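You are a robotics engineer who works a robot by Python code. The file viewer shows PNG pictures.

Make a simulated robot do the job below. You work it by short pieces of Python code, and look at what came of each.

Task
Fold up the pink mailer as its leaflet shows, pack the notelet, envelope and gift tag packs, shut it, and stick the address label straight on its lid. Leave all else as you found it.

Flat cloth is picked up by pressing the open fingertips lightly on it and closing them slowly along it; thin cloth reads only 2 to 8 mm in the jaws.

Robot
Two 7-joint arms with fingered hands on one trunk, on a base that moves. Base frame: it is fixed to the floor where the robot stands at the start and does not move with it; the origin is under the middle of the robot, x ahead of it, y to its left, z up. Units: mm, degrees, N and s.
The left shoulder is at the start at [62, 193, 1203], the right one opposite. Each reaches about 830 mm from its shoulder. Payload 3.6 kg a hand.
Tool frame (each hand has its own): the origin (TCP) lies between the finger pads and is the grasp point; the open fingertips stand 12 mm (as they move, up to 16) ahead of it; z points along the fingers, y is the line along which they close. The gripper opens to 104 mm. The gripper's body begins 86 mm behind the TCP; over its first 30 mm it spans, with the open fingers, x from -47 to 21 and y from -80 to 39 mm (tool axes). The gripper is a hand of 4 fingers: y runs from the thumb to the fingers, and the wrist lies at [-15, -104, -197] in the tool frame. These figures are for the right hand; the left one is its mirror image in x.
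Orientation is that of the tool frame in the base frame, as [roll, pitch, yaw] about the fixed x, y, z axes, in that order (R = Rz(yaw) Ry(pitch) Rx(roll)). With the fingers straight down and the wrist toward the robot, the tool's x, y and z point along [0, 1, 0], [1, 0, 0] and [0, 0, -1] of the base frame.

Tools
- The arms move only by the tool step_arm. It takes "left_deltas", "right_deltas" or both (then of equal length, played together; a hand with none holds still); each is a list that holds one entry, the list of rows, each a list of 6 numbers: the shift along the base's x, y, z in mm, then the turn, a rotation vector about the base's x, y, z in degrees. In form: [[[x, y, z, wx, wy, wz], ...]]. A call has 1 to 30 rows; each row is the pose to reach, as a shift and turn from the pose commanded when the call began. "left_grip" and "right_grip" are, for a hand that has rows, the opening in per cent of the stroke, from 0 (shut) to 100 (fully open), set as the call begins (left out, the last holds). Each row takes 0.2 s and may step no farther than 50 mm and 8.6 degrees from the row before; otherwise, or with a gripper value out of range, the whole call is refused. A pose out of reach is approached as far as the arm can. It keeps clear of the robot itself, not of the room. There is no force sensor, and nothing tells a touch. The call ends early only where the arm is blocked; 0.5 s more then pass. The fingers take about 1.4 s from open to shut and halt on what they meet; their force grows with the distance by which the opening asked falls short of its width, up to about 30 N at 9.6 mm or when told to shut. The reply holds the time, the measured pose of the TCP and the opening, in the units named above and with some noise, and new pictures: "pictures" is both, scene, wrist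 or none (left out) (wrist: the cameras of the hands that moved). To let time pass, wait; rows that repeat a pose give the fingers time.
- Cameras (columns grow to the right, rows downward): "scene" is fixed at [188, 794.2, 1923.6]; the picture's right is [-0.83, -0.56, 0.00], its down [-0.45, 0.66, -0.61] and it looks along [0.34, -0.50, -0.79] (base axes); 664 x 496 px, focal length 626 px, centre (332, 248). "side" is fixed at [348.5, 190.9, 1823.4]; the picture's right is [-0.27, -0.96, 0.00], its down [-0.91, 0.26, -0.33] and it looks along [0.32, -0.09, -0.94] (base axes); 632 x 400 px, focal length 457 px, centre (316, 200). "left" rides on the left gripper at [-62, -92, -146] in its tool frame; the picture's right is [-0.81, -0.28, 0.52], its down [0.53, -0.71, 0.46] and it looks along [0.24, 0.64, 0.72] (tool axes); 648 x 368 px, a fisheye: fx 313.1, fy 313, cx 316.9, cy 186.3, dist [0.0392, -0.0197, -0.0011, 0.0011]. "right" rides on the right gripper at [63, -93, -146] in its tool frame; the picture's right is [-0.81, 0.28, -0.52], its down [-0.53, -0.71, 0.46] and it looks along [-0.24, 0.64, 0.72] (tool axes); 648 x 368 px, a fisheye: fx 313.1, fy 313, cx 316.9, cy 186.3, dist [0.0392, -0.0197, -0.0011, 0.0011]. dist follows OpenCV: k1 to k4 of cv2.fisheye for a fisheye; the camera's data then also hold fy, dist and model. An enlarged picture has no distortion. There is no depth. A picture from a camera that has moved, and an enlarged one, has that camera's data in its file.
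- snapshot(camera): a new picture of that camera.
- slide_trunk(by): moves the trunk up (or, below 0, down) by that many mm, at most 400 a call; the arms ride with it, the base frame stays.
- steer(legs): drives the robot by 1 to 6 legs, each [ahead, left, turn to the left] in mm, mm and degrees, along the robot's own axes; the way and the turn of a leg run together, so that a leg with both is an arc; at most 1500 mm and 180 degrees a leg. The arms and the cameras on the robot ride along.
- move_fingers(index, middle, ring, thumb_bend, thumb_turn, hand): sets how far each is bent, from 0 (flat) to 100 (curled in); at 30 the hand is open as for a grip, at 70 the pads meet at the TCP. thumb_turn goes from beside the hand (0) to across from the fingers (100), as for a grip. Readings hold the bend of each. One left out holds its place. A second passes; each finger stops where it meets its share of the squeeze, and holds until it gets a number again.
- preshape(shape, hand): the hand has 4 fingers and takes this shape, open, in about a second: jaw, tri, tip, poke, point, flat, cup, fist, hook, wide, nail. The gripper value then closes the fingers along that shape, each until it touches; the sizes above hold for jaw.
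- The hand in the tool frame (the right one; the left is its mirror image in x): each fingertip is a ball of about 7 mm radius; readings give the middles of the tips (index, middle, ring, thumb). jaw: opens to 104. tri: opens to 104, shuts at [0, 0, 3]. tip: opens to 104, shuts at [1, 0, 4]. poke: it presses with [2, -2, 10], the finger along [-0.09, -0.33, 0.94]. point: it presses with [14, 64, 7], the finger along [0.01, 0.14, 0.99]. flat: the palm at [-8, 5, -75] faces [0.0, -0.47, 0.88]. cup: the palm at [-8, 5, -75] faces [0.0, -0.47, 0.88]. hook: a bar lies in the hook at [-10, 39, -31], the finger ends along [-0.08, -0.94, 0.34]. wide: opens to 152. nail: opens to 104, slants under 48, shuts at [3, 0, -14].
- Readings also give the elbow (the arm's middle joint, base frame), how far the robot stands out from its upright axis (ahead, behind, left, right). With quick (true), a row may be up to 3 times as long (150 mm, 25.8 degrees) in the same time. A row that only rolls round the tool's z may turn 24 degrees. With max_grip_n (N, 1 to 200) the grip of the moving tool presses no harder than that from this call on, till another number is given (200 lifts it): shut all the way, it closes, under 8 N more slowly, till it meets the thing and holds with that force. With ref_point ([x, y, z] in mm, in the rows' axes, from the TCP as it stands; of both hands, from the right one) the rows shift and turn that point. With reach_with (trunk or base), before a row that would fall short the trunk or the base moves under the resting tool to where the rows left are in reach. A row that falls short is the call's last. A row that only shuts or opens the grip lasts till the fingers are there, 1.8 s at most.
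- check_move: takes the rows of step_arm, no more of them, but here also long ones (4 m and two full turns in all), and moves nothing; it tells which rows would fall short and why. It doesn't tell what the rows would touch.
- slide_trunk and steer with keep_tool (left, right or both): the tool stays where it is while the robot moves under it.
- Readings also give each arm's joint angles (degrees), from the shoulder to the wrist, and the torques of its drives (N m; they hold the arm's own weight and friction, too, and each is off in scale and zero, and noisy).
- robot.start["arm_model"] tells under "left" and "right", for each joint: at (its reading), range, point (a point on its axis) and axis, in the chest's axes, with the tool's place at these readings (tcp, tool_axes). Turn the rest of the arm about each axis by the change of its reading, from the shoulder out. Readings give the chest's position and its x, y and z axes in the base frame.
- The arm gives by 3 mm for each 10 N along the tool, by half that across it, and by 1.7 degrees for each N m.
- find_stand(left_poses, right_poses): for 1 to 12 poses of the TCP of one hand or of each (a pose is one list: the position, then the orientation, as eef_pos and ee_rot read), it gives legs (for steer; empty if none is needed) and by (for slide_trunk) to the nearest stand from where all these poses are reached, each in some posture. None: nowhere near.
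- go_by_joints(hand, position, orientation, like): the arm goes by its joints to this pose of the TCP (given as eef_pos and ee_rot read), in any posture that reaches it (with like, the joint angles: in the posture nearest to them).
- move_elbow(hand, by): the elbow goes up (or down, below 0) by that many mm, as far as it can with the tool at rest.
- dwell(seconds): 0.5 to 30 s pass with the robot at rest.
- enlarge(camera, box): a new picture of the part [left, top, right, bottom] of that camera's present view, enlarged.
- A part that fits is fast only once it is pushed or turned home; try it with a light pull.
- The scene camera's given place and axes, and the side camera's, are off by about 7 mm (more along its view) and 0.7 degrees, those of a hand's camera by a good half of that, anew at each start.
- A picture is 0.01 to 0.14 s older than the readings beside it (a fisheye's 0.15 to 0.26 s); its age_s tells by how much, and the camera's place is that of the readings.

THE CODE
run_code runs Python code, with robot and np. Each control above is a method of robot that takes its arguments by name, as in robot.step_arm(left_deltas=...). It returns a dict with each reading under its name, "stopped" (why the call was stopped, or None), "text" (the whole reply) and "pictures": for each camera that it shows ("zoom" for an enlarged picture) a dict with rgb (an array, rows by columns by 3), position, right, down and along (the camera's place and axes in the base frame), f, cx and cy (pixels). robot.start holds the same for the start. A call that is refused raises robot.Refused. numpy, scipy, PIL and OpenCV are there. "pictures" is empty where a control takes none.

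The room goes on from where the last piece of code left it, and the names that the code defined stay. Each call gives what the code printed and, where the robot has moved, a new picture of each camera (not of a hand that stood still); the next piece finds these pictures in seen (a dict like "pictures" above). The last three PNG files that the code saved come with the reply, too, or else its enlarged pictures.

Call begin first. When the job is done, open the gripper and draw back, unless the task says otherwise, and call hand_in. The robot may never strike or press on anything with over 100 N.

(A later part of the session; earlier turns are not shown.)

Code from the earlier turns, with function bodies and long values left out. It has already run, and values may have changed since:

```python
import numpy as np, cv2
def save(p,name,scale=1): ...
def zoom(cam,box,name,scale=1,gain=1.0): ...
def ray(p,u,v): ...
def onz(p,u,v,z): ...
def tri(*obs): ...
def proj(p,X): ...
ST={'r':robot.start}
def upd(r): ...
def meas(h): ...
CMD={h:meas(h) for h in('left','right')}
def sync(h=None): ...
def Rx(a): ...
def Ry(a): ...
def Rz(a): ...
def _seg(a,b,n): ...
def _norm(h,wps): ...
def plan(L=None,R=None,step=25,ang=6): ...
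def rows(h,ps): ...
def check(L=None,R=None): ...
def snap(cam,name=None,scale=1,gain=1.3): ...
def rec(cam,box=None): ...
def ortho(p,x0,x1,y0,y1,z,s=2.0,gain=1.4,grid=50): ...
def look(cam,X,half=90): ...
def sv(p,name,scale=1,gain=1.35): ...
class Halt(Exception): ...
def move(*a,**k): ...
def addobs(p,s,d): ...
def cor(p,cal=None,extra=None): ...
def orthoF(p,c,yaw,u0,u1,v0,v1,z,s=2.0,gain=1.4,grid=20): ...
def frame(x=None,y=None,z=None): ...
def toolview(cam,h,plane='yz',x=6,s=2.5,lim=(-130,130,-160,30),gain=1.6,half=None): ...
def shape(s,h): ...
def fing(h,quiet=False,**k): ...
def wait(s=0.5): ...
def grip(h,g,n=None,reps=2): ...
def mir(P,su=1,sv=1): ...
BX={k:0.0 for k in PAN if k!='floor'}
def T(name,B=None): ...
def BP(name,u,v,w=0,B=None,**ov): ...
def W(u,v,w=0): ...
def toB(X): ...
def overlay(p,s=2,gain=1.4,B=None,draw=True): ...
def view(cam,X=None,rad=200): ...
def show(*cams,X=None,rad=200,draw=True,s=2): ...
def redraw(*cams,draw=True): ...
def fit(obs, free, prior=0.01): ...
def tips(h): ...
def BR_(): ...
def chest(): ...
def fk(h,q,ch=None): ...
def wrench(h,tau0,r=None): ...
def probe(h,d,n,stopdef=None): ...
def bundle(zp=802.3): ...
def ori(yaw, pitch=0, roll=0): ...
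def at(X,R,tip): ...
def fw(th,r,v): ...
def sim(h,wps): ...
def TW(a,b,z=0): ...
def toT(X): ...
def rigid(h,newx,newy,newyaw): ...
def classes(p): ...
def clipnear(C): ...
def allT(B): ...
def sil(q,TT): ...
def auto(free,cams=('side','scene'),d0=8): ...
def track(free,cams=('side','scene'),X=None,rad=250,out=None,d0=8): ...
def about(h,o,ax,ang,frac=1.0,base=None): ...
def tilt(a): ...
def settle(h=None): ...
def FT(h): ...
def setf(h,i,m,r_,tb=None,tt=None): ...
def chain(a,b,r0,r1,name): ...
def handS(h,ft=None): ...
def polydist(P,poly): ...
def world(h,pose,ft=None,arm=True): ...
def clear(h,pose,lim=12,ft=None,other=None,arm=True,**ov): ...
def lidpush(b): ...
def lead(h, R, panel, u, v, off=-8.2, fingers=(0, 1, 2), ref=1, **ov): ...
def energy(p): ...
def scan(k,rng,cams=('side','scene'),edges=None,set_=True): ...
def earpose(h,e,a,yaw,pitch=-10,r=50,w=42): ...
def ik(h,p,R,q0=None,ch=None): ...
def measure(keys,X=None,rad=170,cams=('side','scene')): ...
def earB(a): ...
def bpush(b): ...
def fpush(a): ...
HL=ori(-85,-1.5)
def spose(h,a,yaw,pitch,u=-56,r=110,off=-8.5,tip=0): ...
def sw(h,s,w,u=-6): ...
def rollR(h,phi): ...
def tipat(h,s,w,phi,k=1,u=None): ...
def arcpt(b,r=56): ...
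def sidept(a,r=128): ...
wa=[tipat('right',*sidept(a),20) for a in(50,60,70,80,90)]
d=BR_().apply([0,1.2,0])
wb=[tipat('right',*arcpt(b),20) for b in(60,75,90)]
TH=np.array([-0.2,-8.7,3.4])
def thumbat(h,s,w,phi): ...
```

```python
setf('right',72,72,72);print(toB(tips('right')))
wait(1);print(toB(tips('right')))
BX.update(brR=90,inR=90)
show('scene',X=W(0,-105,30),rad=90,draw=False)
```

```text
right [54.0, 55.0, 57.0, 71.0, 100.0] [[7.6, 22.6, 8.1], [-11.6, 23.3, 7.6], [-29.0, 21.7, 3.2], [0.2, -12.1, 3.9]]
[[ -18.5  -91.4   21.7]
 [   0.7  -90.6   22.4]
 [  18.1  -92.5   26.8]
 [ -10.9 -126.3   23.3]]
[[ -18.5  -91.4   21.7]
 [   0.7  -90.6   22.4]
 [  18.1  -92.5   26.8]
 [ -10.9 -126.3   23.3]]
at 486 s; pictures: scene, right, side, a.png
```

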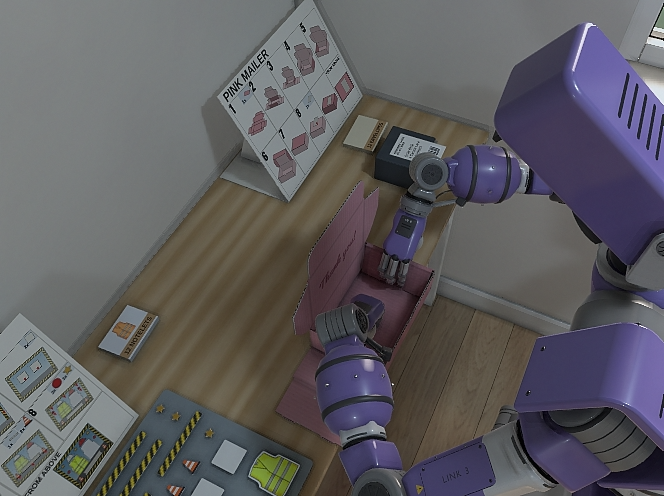

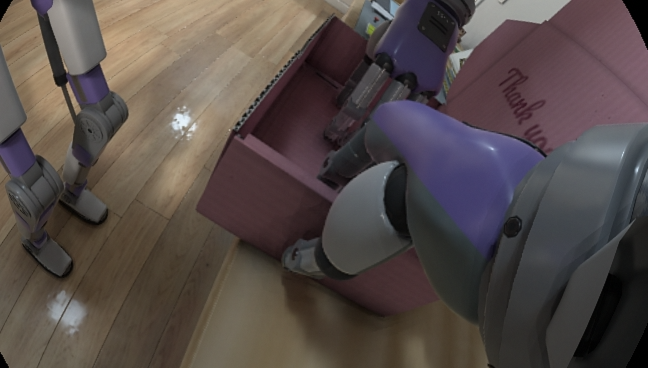

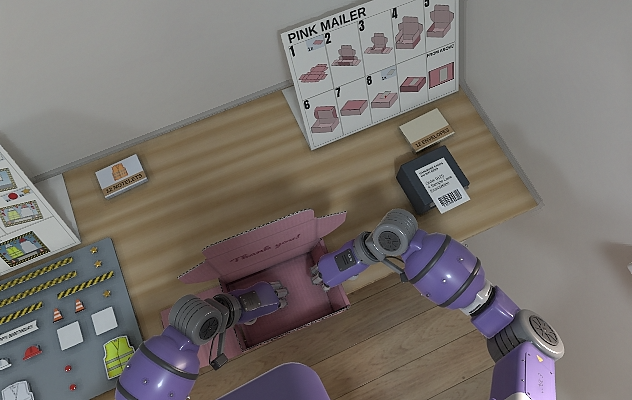

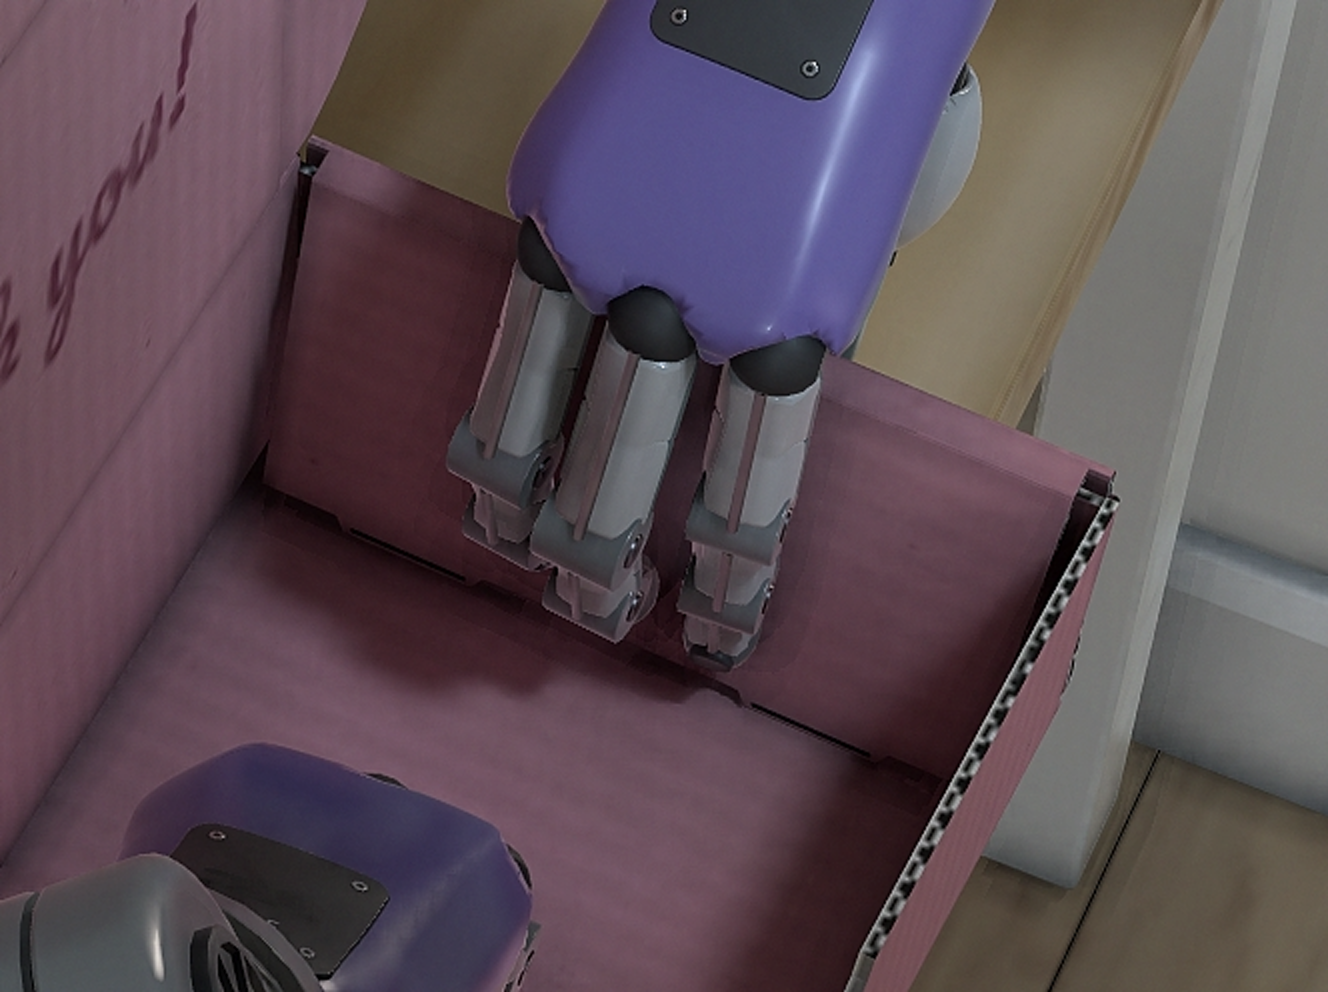

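```python
print(ST['r']['text'][:1500])
print(meas('right')[0]-CMD['right'][0])
p=view('left',W(-40,-97,5),35);sv(p,'a.png',1.5,2.2)
p=view('scene',W(-50,-100,25),45);sv(p,'b.png',1.5,2.2)
p=view('right',W(-74,-114,70),30);sv(p,'c.png',1.2,1.8)
```

```text
time_s: 486.1
left_eef_pos: [485.5, 263.2, 815.2]
left_ee_rot: [179.5, -0.5, 11.1]
left_width: 50.3
left_shape: jaw
left_bend: [51.0, 51.0, 51.0, 50.0, 100.0]
left_fingertips: [[-5.9, 32.0, 3.9], [10.6, 32.4, 2.2], [26.8, 32.5, 0.2], [0.2, -33.3, 3.0]]
left_joint angles: [59.5, 31.1, -59.2, 98.3, 68.7, -62.0, -38.2]
left_joint torques: [0.71, 4.61, -1.44, -1.87, -1.5, -0.89, -0.28]
left_elbow: [261.6, 564.2, 1014.9]
right_eef_pos: [501.9, 102.2, 829.6]
right_ee_rot: [175.6, 0.4, -173.8]
right_width: 20.5
right_shape: fingers
right_bend: [54.0, 55.0, 57.0, 71.0, 100.0]
right_fingertips: [[7.6, 22.6, 8.1], [-11.6, 23.3, 7.6], [-29.0, 21.7, 3.2], [0.2, -12.1, 3.9]]
right_joint angles: [41.3, 41.5, -28.1, 99.1, 81.9, -76.1, -64.0]
right_joint torques: [7.57, 7.32, 5.0, 1.81, -0.96, 0.11, -0.04]
right_elbow: [285.6, -162.6, 1008.9]
trunk travel left (down, up): [-457.0, 80.0]
robot x, y, heading: [74.8, 201.3, 7.9]
stands out: [476.0, 260.0, 408.0, 467.0]
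chest position: [107.6, 206.1, 1236.7]
chest axes: [[0.9176, 0.1245, -0.3775], [-0.1346, 0.9909, -0.0004], [0.374, 0.0512, 0.926]]
[-3.3  4.3  4.1]
at 486 s; pictures: a.png, b.png, c.png
```

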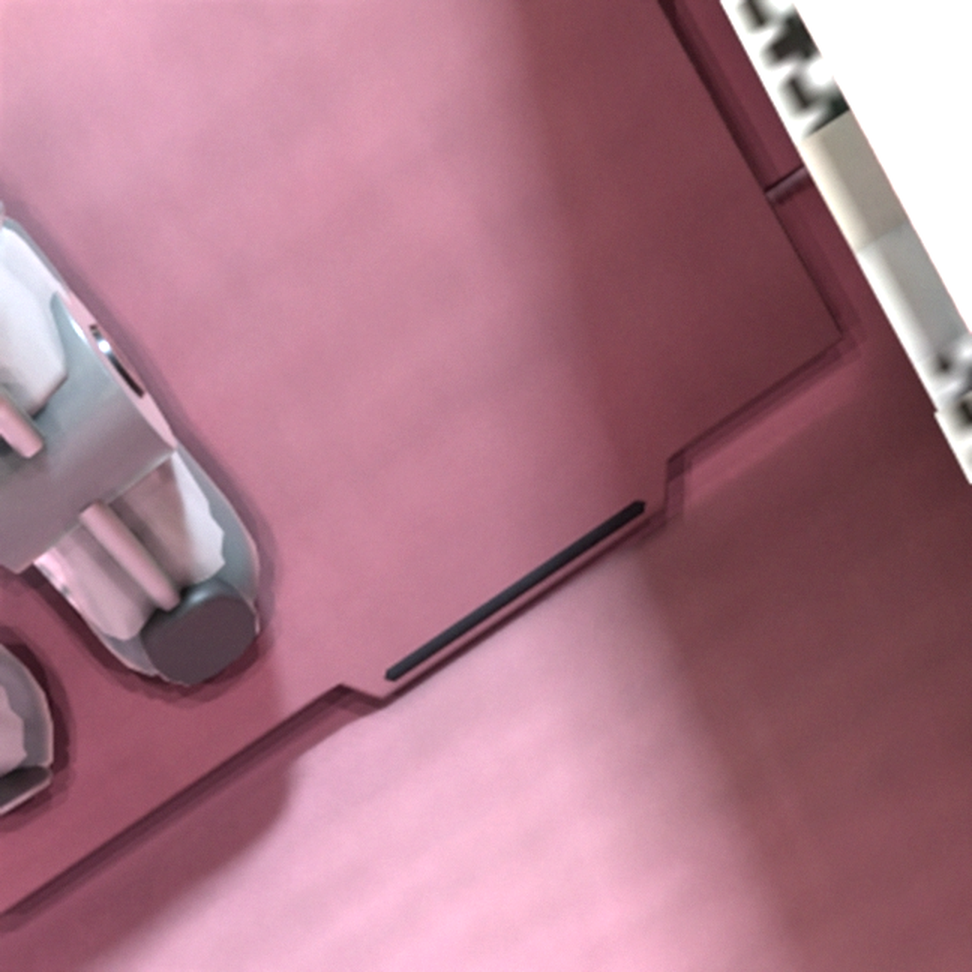

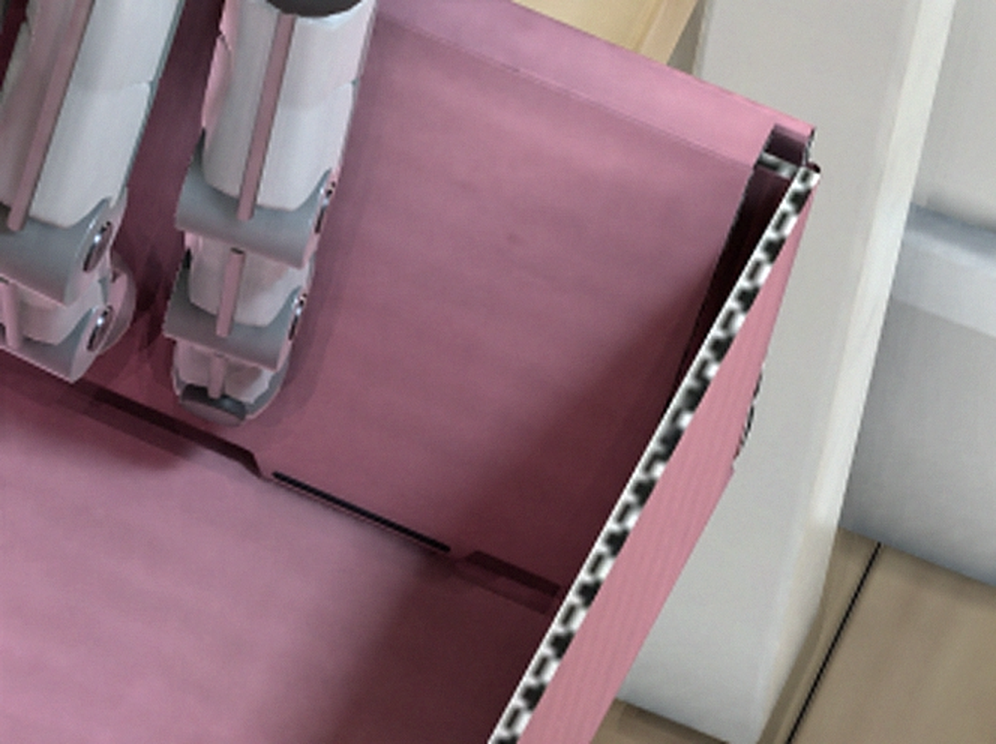

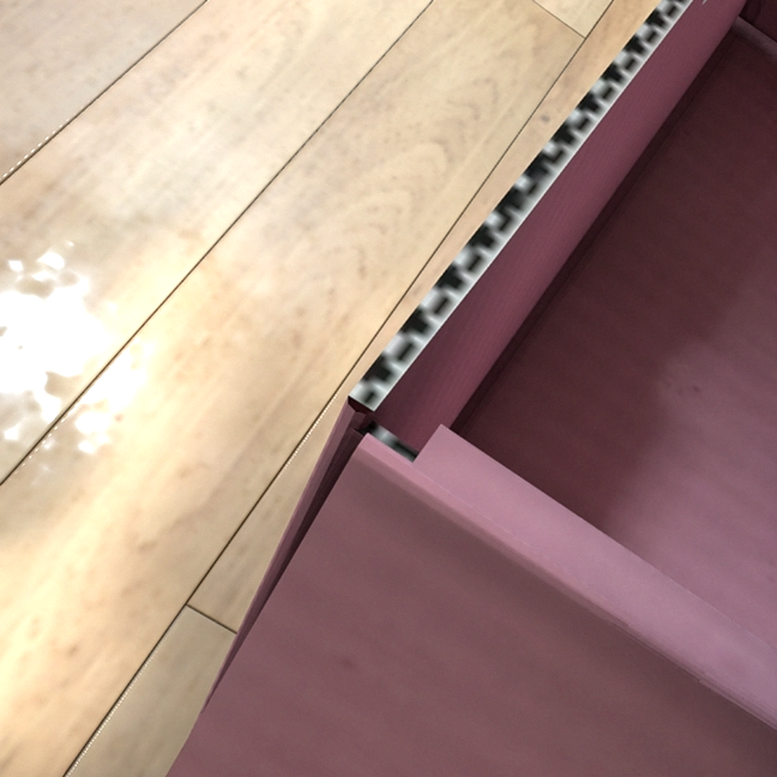

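```python
print(toB(CMD['right'][0]),toB(meas('right')[0]))
move(R=[(CMD['right'][0]+BR_().apply([0,3.5,0]),None)],step=4)
grip('right',0,15,reps=4);wait(1);print(toB(tips('right')),meas('right')[0]-CMD['right'][0],ST['r']['right_width'])
p=view('scene',W(0,-105,30),90);sv(p,'a.png',2,1.8)
```

```text
[  -8.  -119.1   24. ] [ -10.8 -114.5   28.1]
right [502.3 102.2 829.8] err [-2.5  0.8  4.3] rot err [ 0.4 -0.4  0.2] w 20.5
right w 0.6 [63.0, 64.0, 65.0, 71.0, 100.0] [[6.8, 12.8, 6.1], [-11.8, 13.8, 5.2], [-27.4, 14.2, 0.4], [0.4, -10.8, 4.3]] 
[[ -17.6 -102.1   21.3]
 [   2.9 -101.8   22.1]
 [  19.9 -101.5   27.7]
 [  -9.1 -126.5   21.1]] [-0.9 -0.4  2.3] 0.9
at 489 s; pictures: scene, right, side, a.png
```

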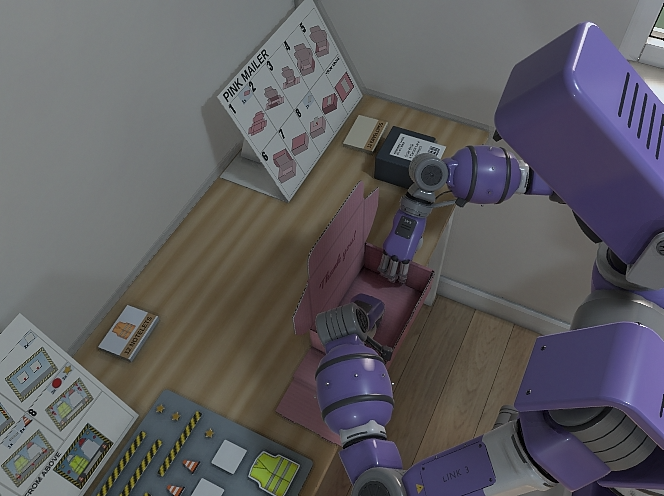

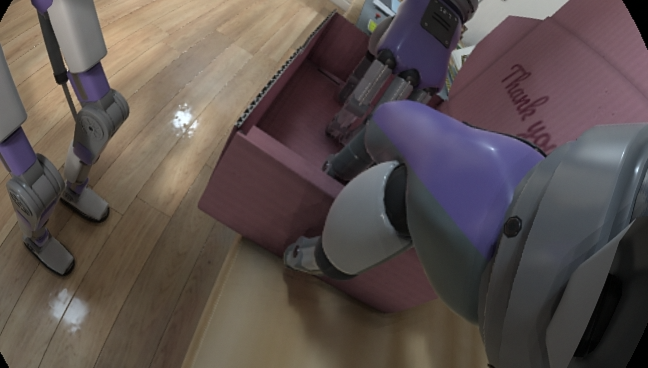

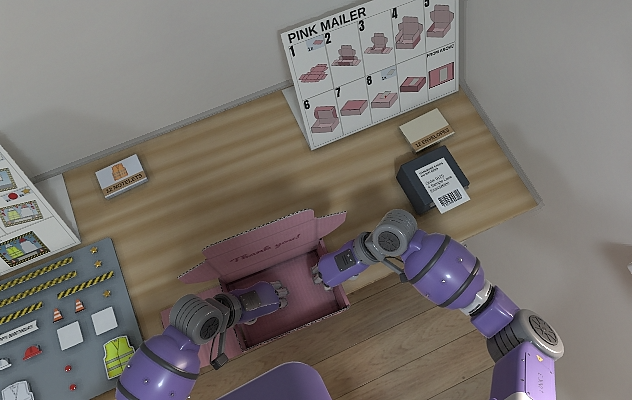

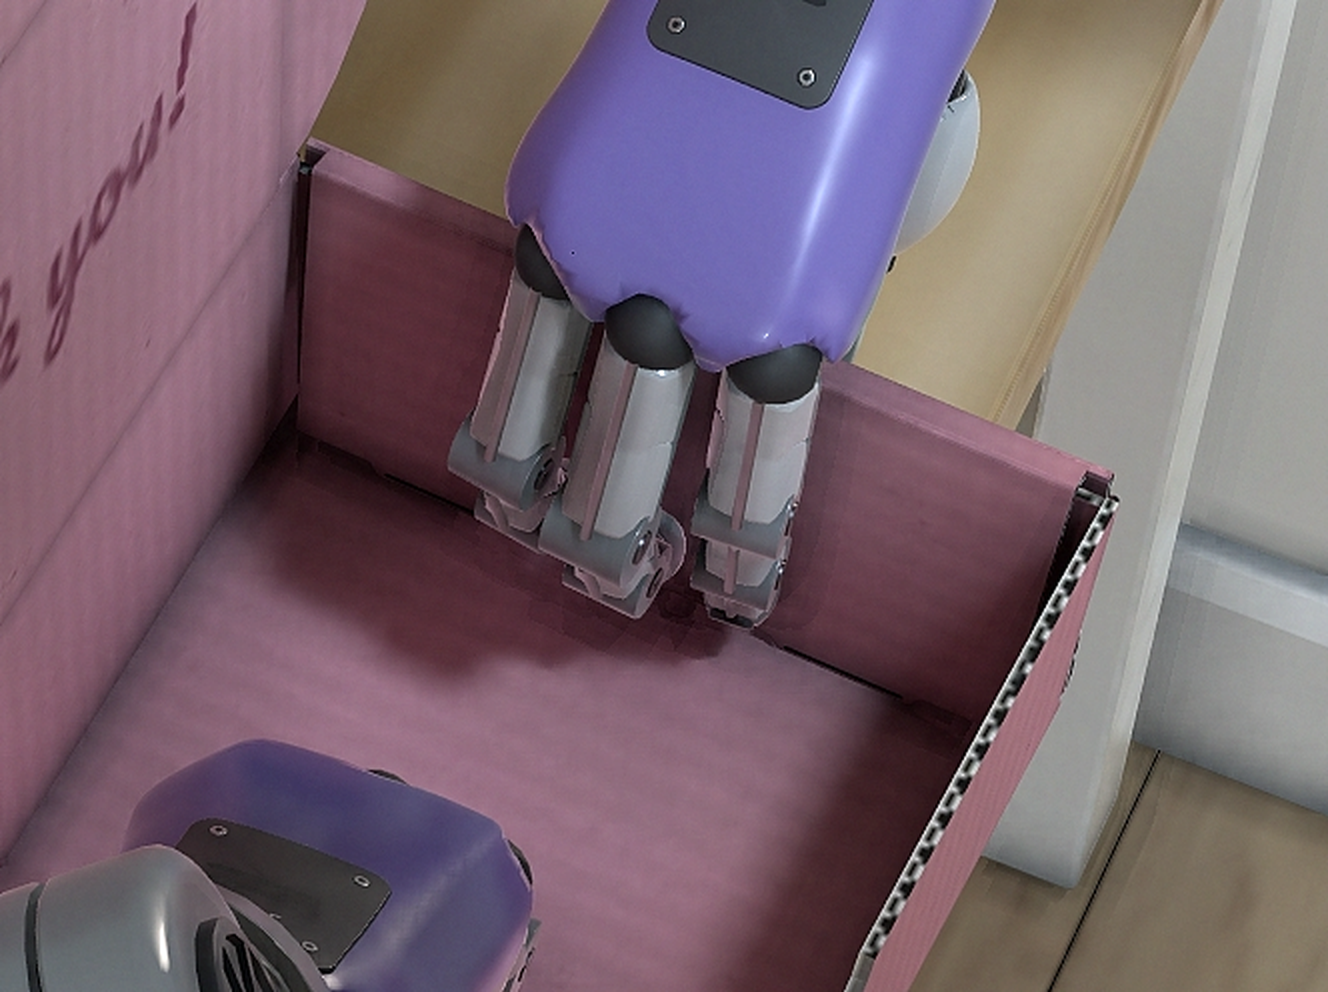

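```python
p=view('left',W(-40,-108,5),30);sv(p,'a.png',1.2,2.2)
grip('right',0,25,reps=4);wait(1);print(toB(tips('right')),meas('right')[0]-CMD['right'][0],ST['r']['right_width'])
p=view('left',W(-40,-108,5),30);sv(p,'b.png',1.2,2.2)
p=view('right',W(-74,-114,70),22);sv(p,'c.png',1.2,1.8)
```

```text
right w 0.0 [64.0, 66.0, 67.0, 71.0, 100.0] [[11.4, 10.3, 6.9], [-11.2, 12.1, 5.1], [-26.3, 11.4, -1.1], [2.3, -7.1, 3.1]] 
[[ -16.7 -107.5   19.4]
 [  -0.  -106.2   19.3]
 [  15.  -106.4   24.7]
 [ -11.6 -125.2   20.6]] [-3.5 -3.2 -0.3] 0.7
at 492 s; pictures: scene, side, a.png, b.png, c.png
```

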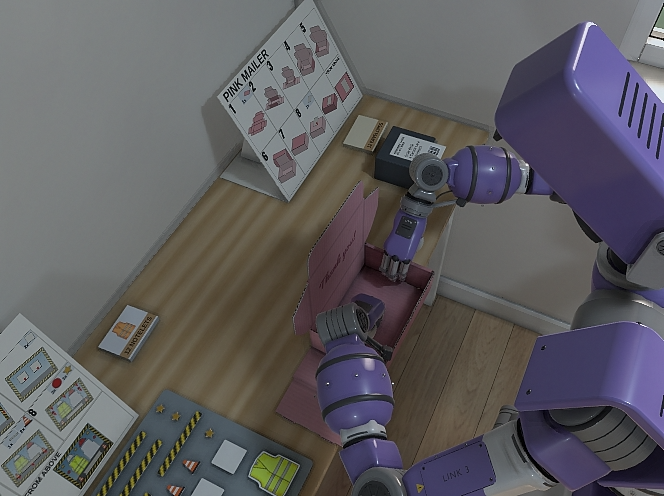

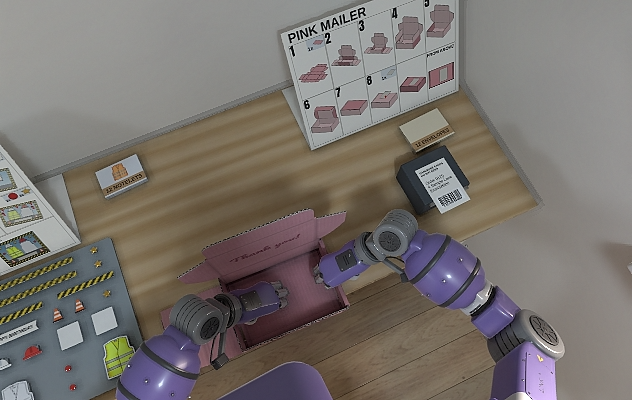

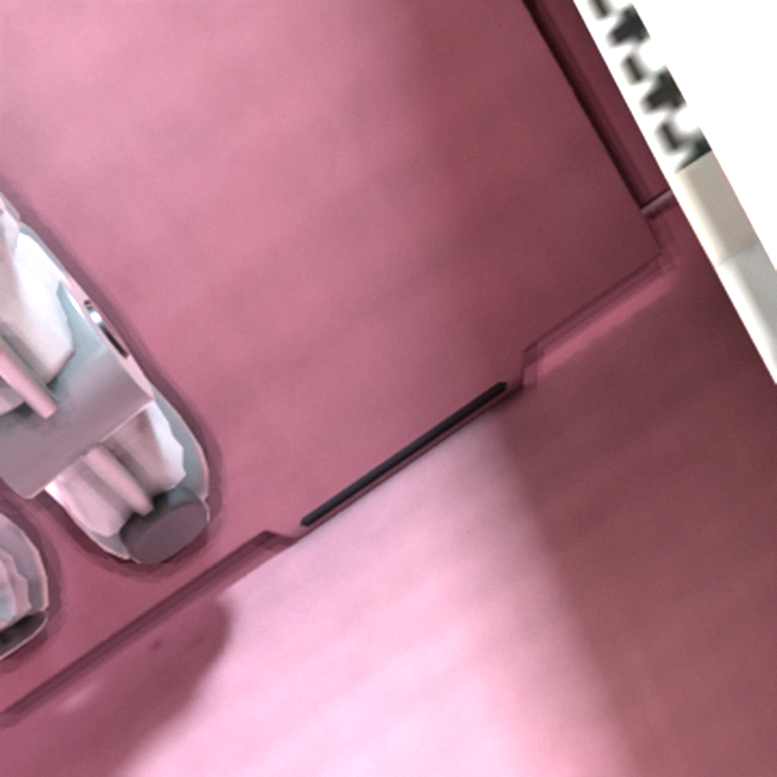

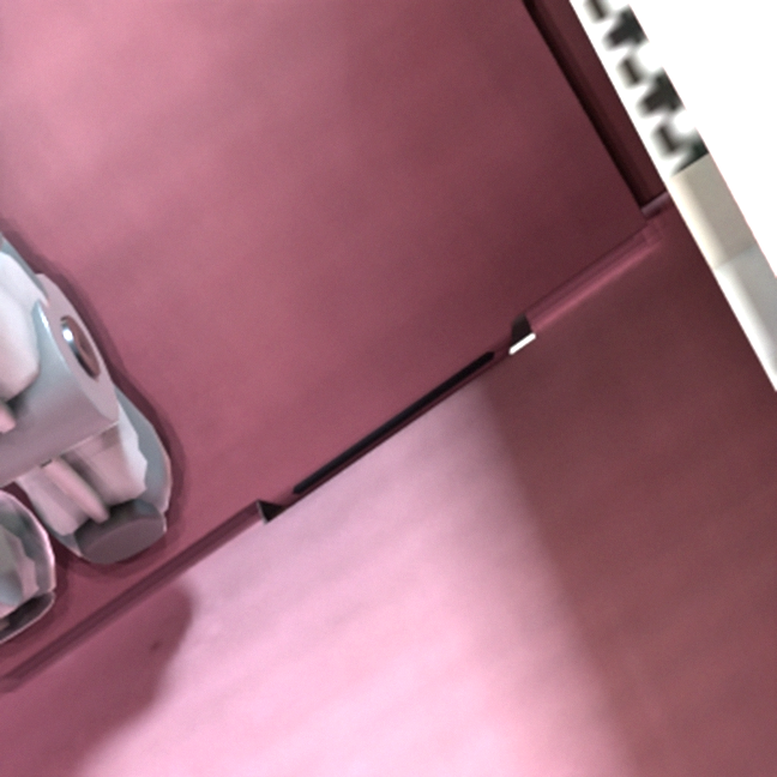

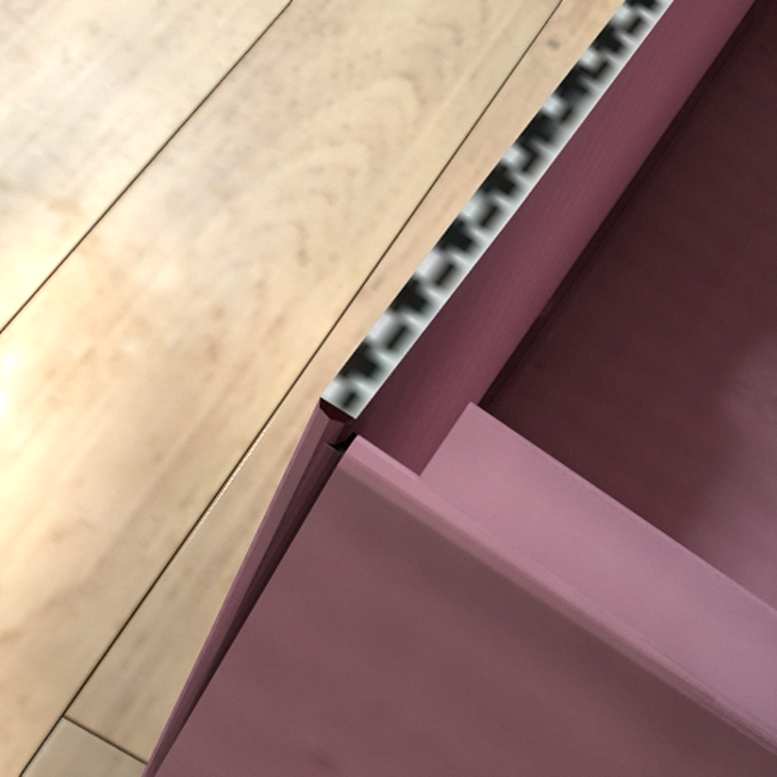

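```python
p0=CMD['right'][0].copy()
move(R=[(p0+BR_().apply([-2,-2,-7]),None)],step=2);wait(0.5)
p=view('left',W(-40,-108,5),30);sv(p,'a.png',1.0,2.2)
move(R=[(p0+BR_().apply([-2,-2,-1]),None)],step=3)
grip('right',35,reps=3);settle('right')
p=view('left',W(-40,-108,5),30);sv(p,'b.png',1.0,2.2)
move(R=[(CMD['right'][0]+[0,0,75],None)],step=12)
p=view('scene',W(0,-105,30),90);sv(p,'c.png',2,1.8)
```

```text
right [502.3  98.4 823.7] err [-0.7 -0.8  5.2] rot err [ 0.1 -0.4  0.1] w 0.6
right [501.3  98.1 825.8] err [-1.7 -1.1  1.3] rot err [ 0.  -0.4  0. ] w 0.9
right w 52.7 [49.0, 49.0, 49.0, 50.0, 100.0] [[6.1, 34.1, 3.5], [-10.9, 33.7, 4.1], [-27.1, 34.8, -0.3], [-0.8, -34.7, 2.6]] 
right [49.0, 49.0, 49.0, 50.0, 100.0] [[6.1, 34.1, 3.5], [-10.9, 33.7, 4.1], [-27.1, 34.8, -0.3], [-0.8, -34.7, 2.6]]
right [501.8  99.3 899.1] err [-1.2  0.1 -0.4] rot err [-0.2 -0.   0. ] w 52.7
at 499 s; pictures: scene, right, side, a.png, b.png, c.png
```

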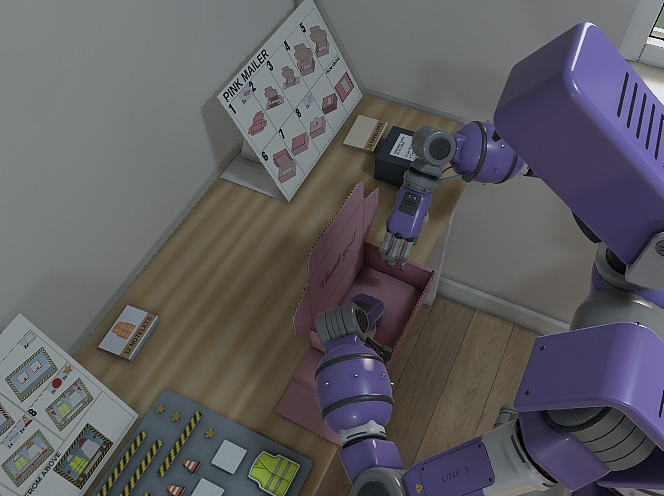

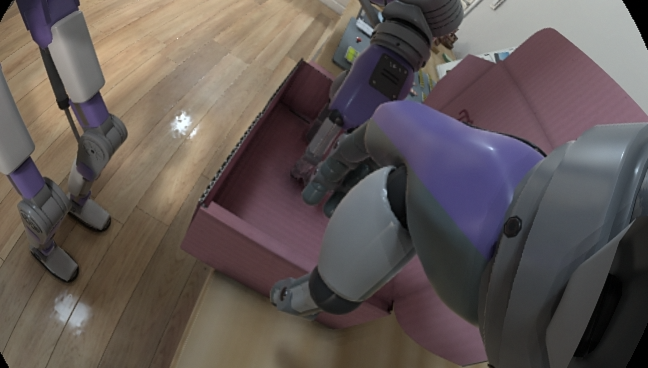

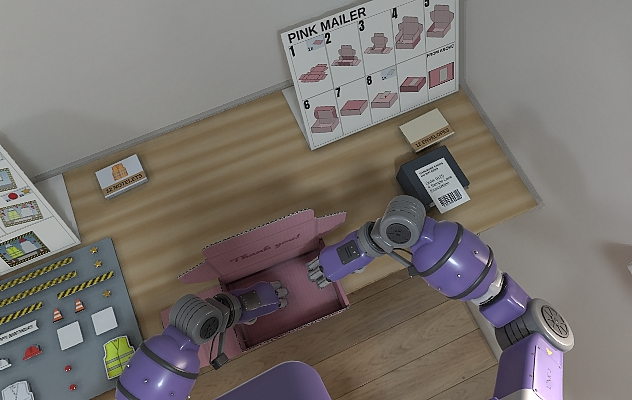

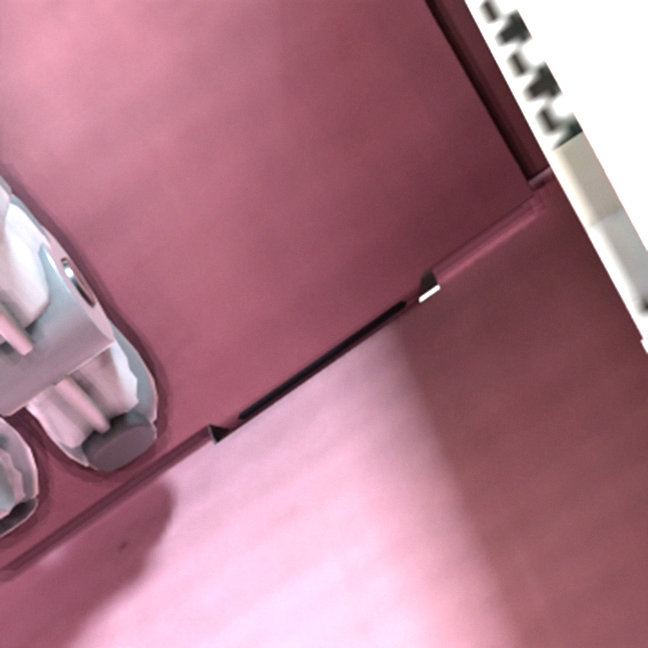

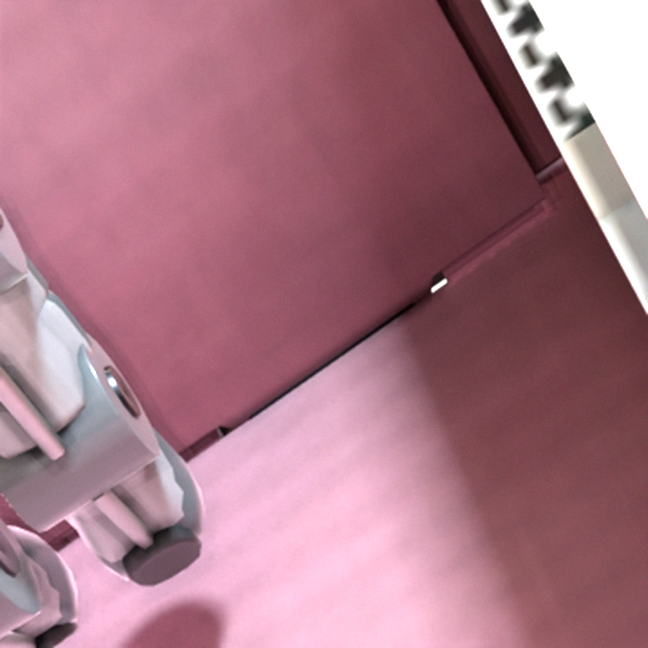

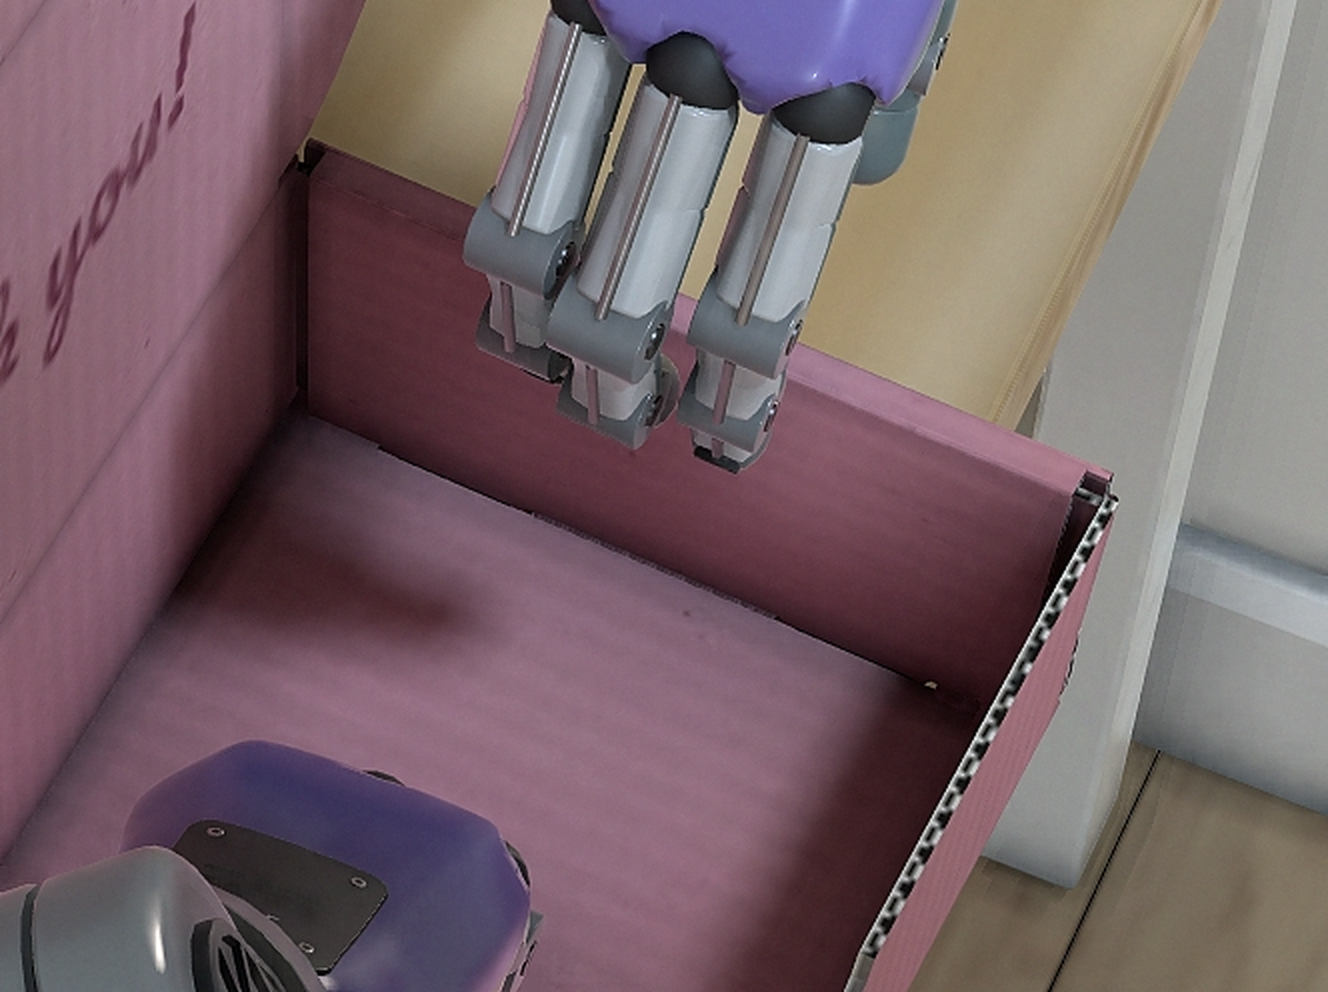

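```python
BX.update(SR=90,brR=90,inR=90,eFR=90,eBR=90)
move(L=[(W(-12,45,60),HL),(W(-15,45,110),HL),(W(-60,250,150),ori(-70,-5))],step=18)
Rr=ori(90,0)
move(R=[(W(-8,-114.5,50),Rr)],step=10)
grip('right',0,10,reps=3)
p_,R_=CMD['right'];move(R=[(p_+[0,0,1],Rz(3.3)*R_)],step=3,ang=0.6)
c=Rz(3.3).apply(np.array([BX['x'],BX['y'],0])-[p_[0],p_[1],0])+p_;BX.update(x=c[0],y=c[1],yaw=BX['yaw']+3.3)
grip('right',48,reps=3)
move(R=[(CMD['right'][0]+[0,0,55],None)],step=12)
setf('left',0,100,100,0,0);IL=FT('left')[0]
track(['B','lid'],X=W(0,30,80),rad=250,d0=3,out=[])
measure(['F','eFL','eBL'],X=W(0,40,50),rad=200);scan('flL',np.arange(-20,20,.5));redraw('side','scene')
```

```text
left [416.6 460.2 948.6] err [ 1.1  0.5 -2.9] rot err [ 0.3 -0.2  0. ] w 49.2
right [502.9 102.1 851.8] err [-1.8 -0.4  0.3] rot err [-0.1  0.1  0.1] w 52.7
right w 3.7 [70.0, 71.0, 71.0, 65.0, 100.0] [[6.1, 4.8, 3.9], [-10.5, 4.4, 4.2], [-28.7, 3.9, 0.6], [0.1, -14.6, 3.6]] 
right [503.3 103.9 851.9] err [-1.4  1.4 -0.6] rot err [-0.   0.1 -0.1] w 2.7
right w 77.0 [42.0, 42.0, 42.0, 39.0, 99.0] [[6.0, 42.5, 4.0], [-11.3, 44.7, 4.1], [-27.9, 44.3, 1.2], [-0.8, -45.3, 3.4]] 
right [504.2 104.4 905.5] err [-0.5  1.9 -2. ] rot err [-0.1 -0.  -0.1] w 77.0
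left [0.0, 100.0, 100.0, 0.0, 4.0] [[-11.7, 97.0, -25.1], [10.3, -7.0, -58.0], [24.9, -9.0, -63.0], [-106.5, -46.2, -89.4]]
auto {'x': 511.3, 'y': 215.1, 'yaw': 1.7, 'B': 85.2, 'lid': 5.0} 1047 T [537.3 137.8]
scan F 87.5 score 25.9 median 1.9
scan eFL 87.0 score 33.9 median 7.3
scan eBL 88.0 score 32.8 median 4.0
scan flL 4.5 score 43.5 median 6.9
at 517 s; pictures: scene, right, left, side, a.png, b.png
```

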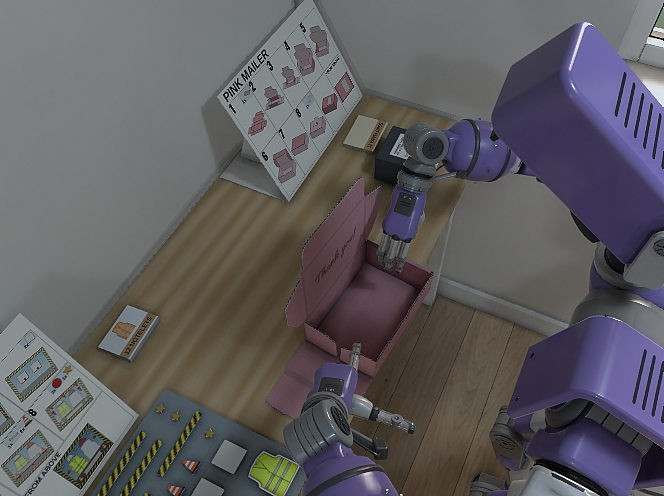

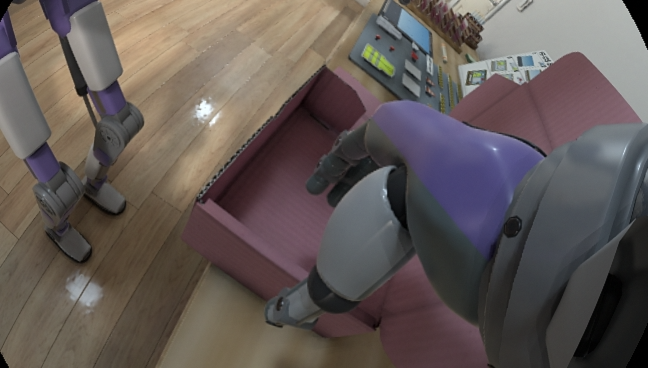

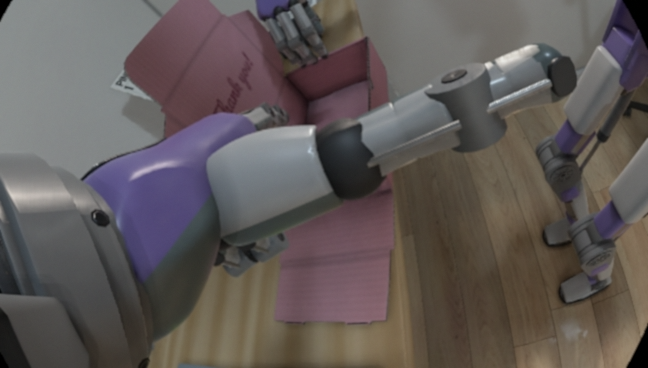

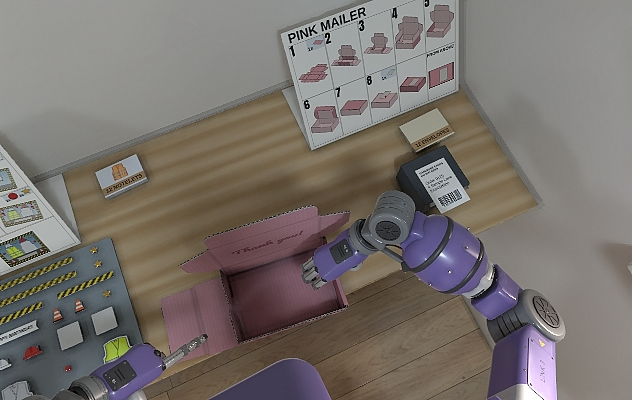

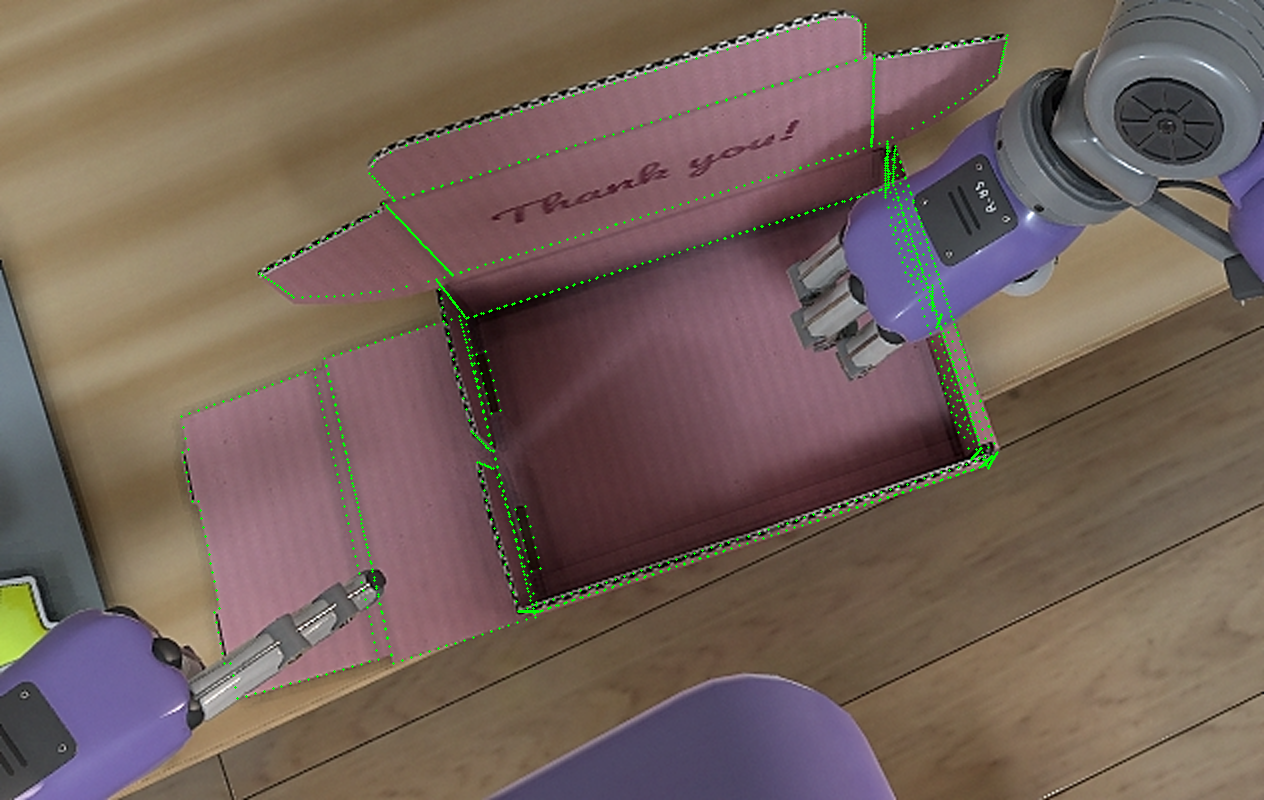

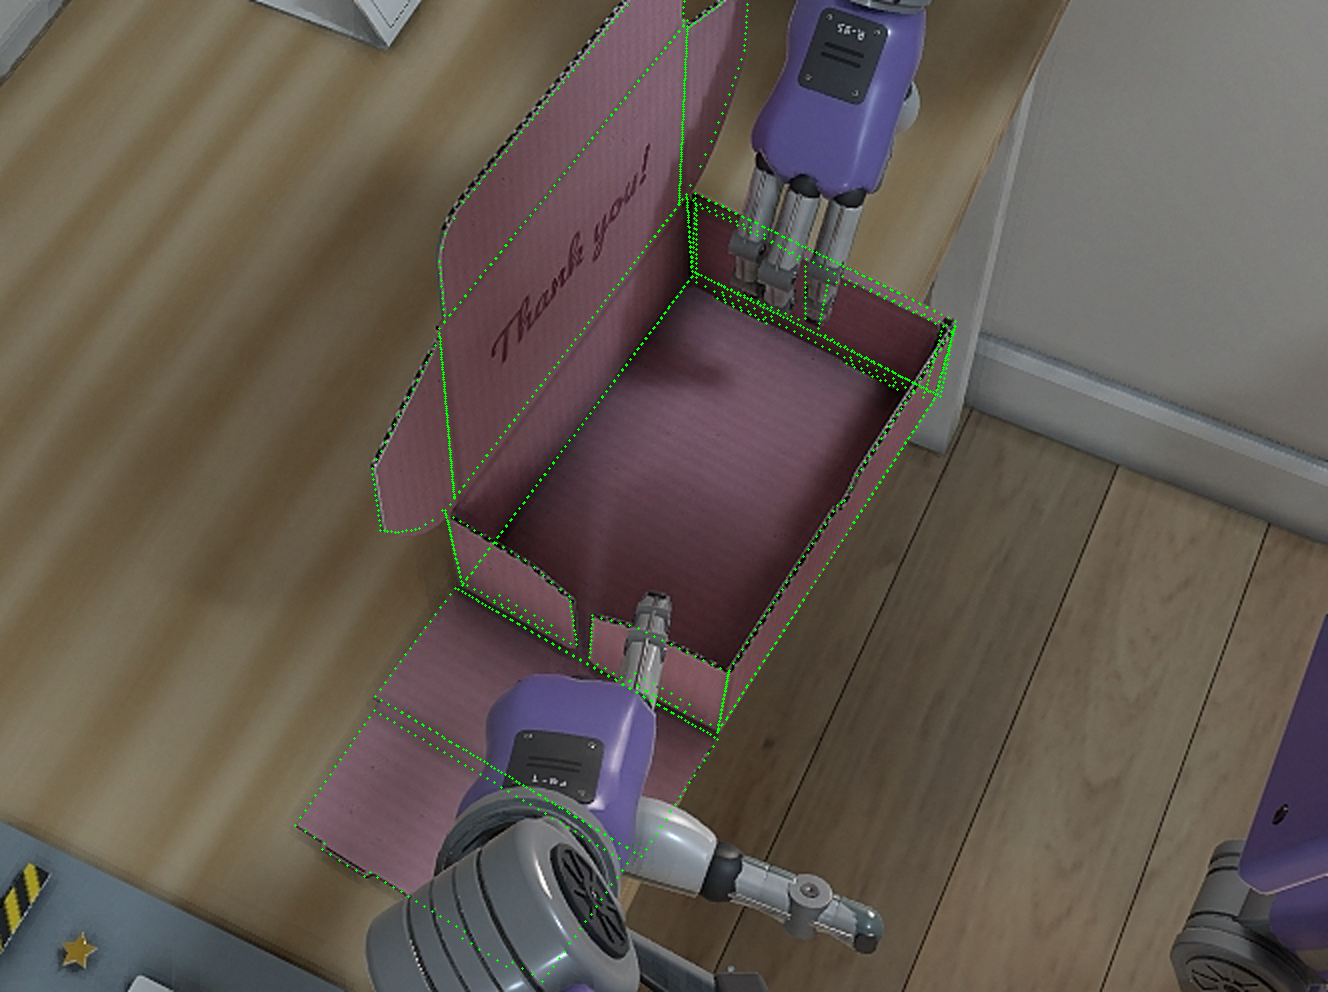

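```python
Rl=ori(-78,-10)
w1=[at(W(20,230,110),Rl,IL),at(W(105,215,45),Rl,IL),at(W(105,105,28),Rl,IL),at(W(87,100,28),Rl,IL),at(W(56,100,28),Rl,IL)]
for w in w1[:4]: clear('left',w,15,other=CMD['right'])
r=check(L=w1)
```

```text
free
free
free
B:index2 -3 | eBL:index2 -3 | B:index3 -2 | eBL:index3 -2 | B:index1 11 | eBL:index1 11
every row is in reach
left fingertips at the last pose, as now bent (base frame): [[564.0, 317.0, 828.0], [560.0, 426.0, 842.0], [573.0, 434.0, 846.0], [435.0, 441.0, 867.0]]
at 517 s; pictures: scene, side
```

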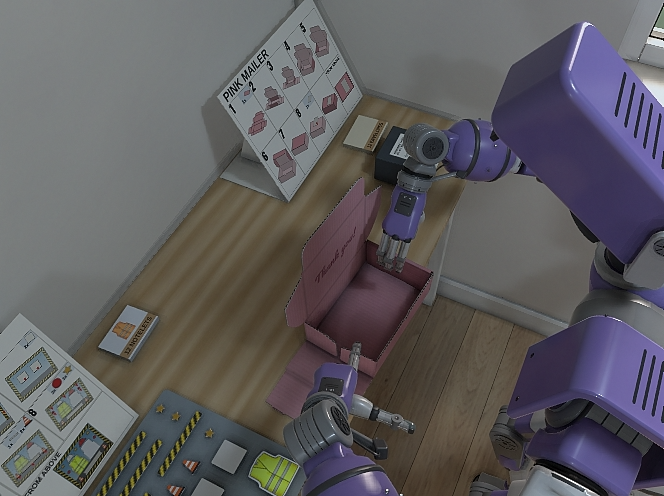

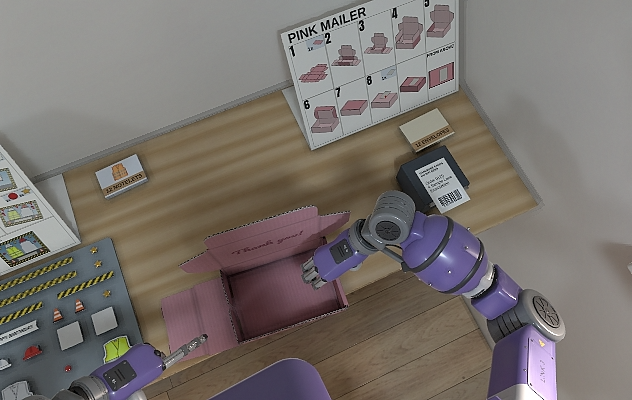

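```python
move(R=[(CMD['right'][0]+BR_().apply([-25,0,15]),None)],step=15)
move(L=w1[:3],step=18);move(L=[at(W(60,100,28),Rl,IL)],step=4)
move(L=[at(W(85,105,30),Rl,IL),at(W(85,215,50),Rl,IL),at(W(0,230,90),Rl,IL)],step=15)
BX.update(x=BX['x']-16,yaw=7)
track(['B','lid'],X=W(0,30,80),rad=250,d0=6,out=[])
measure(['F','eFL','eBL'],X=W(0,40,50),rad=200);scan('flL',np.arange(-20,20,.5));redraw('side')
```

```text
right [479.3 100.6 921.2] err [-0.4 -1.1 -1.3] rot err [-0.1 -0.  -0.1] w 77.0
left [604.7 413.9 784.4] err [ 2.  -0.7 -3.5] rot err [-0.   0.1  0.3] w 168.5
left [558.1 407.4 787.6] err [ 0.2 -0.8 -0.3] rot err [-0.   0.1  0.3] w 168.7
left [494.5 534.6 849.7] err [ 0.5 -1.7 -0.2] rot err [-0.   0.1  0.3] w 168.8
auto {'x': 495.0, 'y': 205.8, 'yaw': 8.1, 'B': 85.0, 'lid': 5.0} 833 T [519.8 131. ]
scan F 88.0 score 26.2 median 1.4
scan eFL 86.5 score 33.5 median 4.5
scan eBL 87.5 score 28.0 median 4.1
scan flL 5.0 score 45.5 median 6.9
at 529 s; pictures: scene, right, left, side, a.png
```

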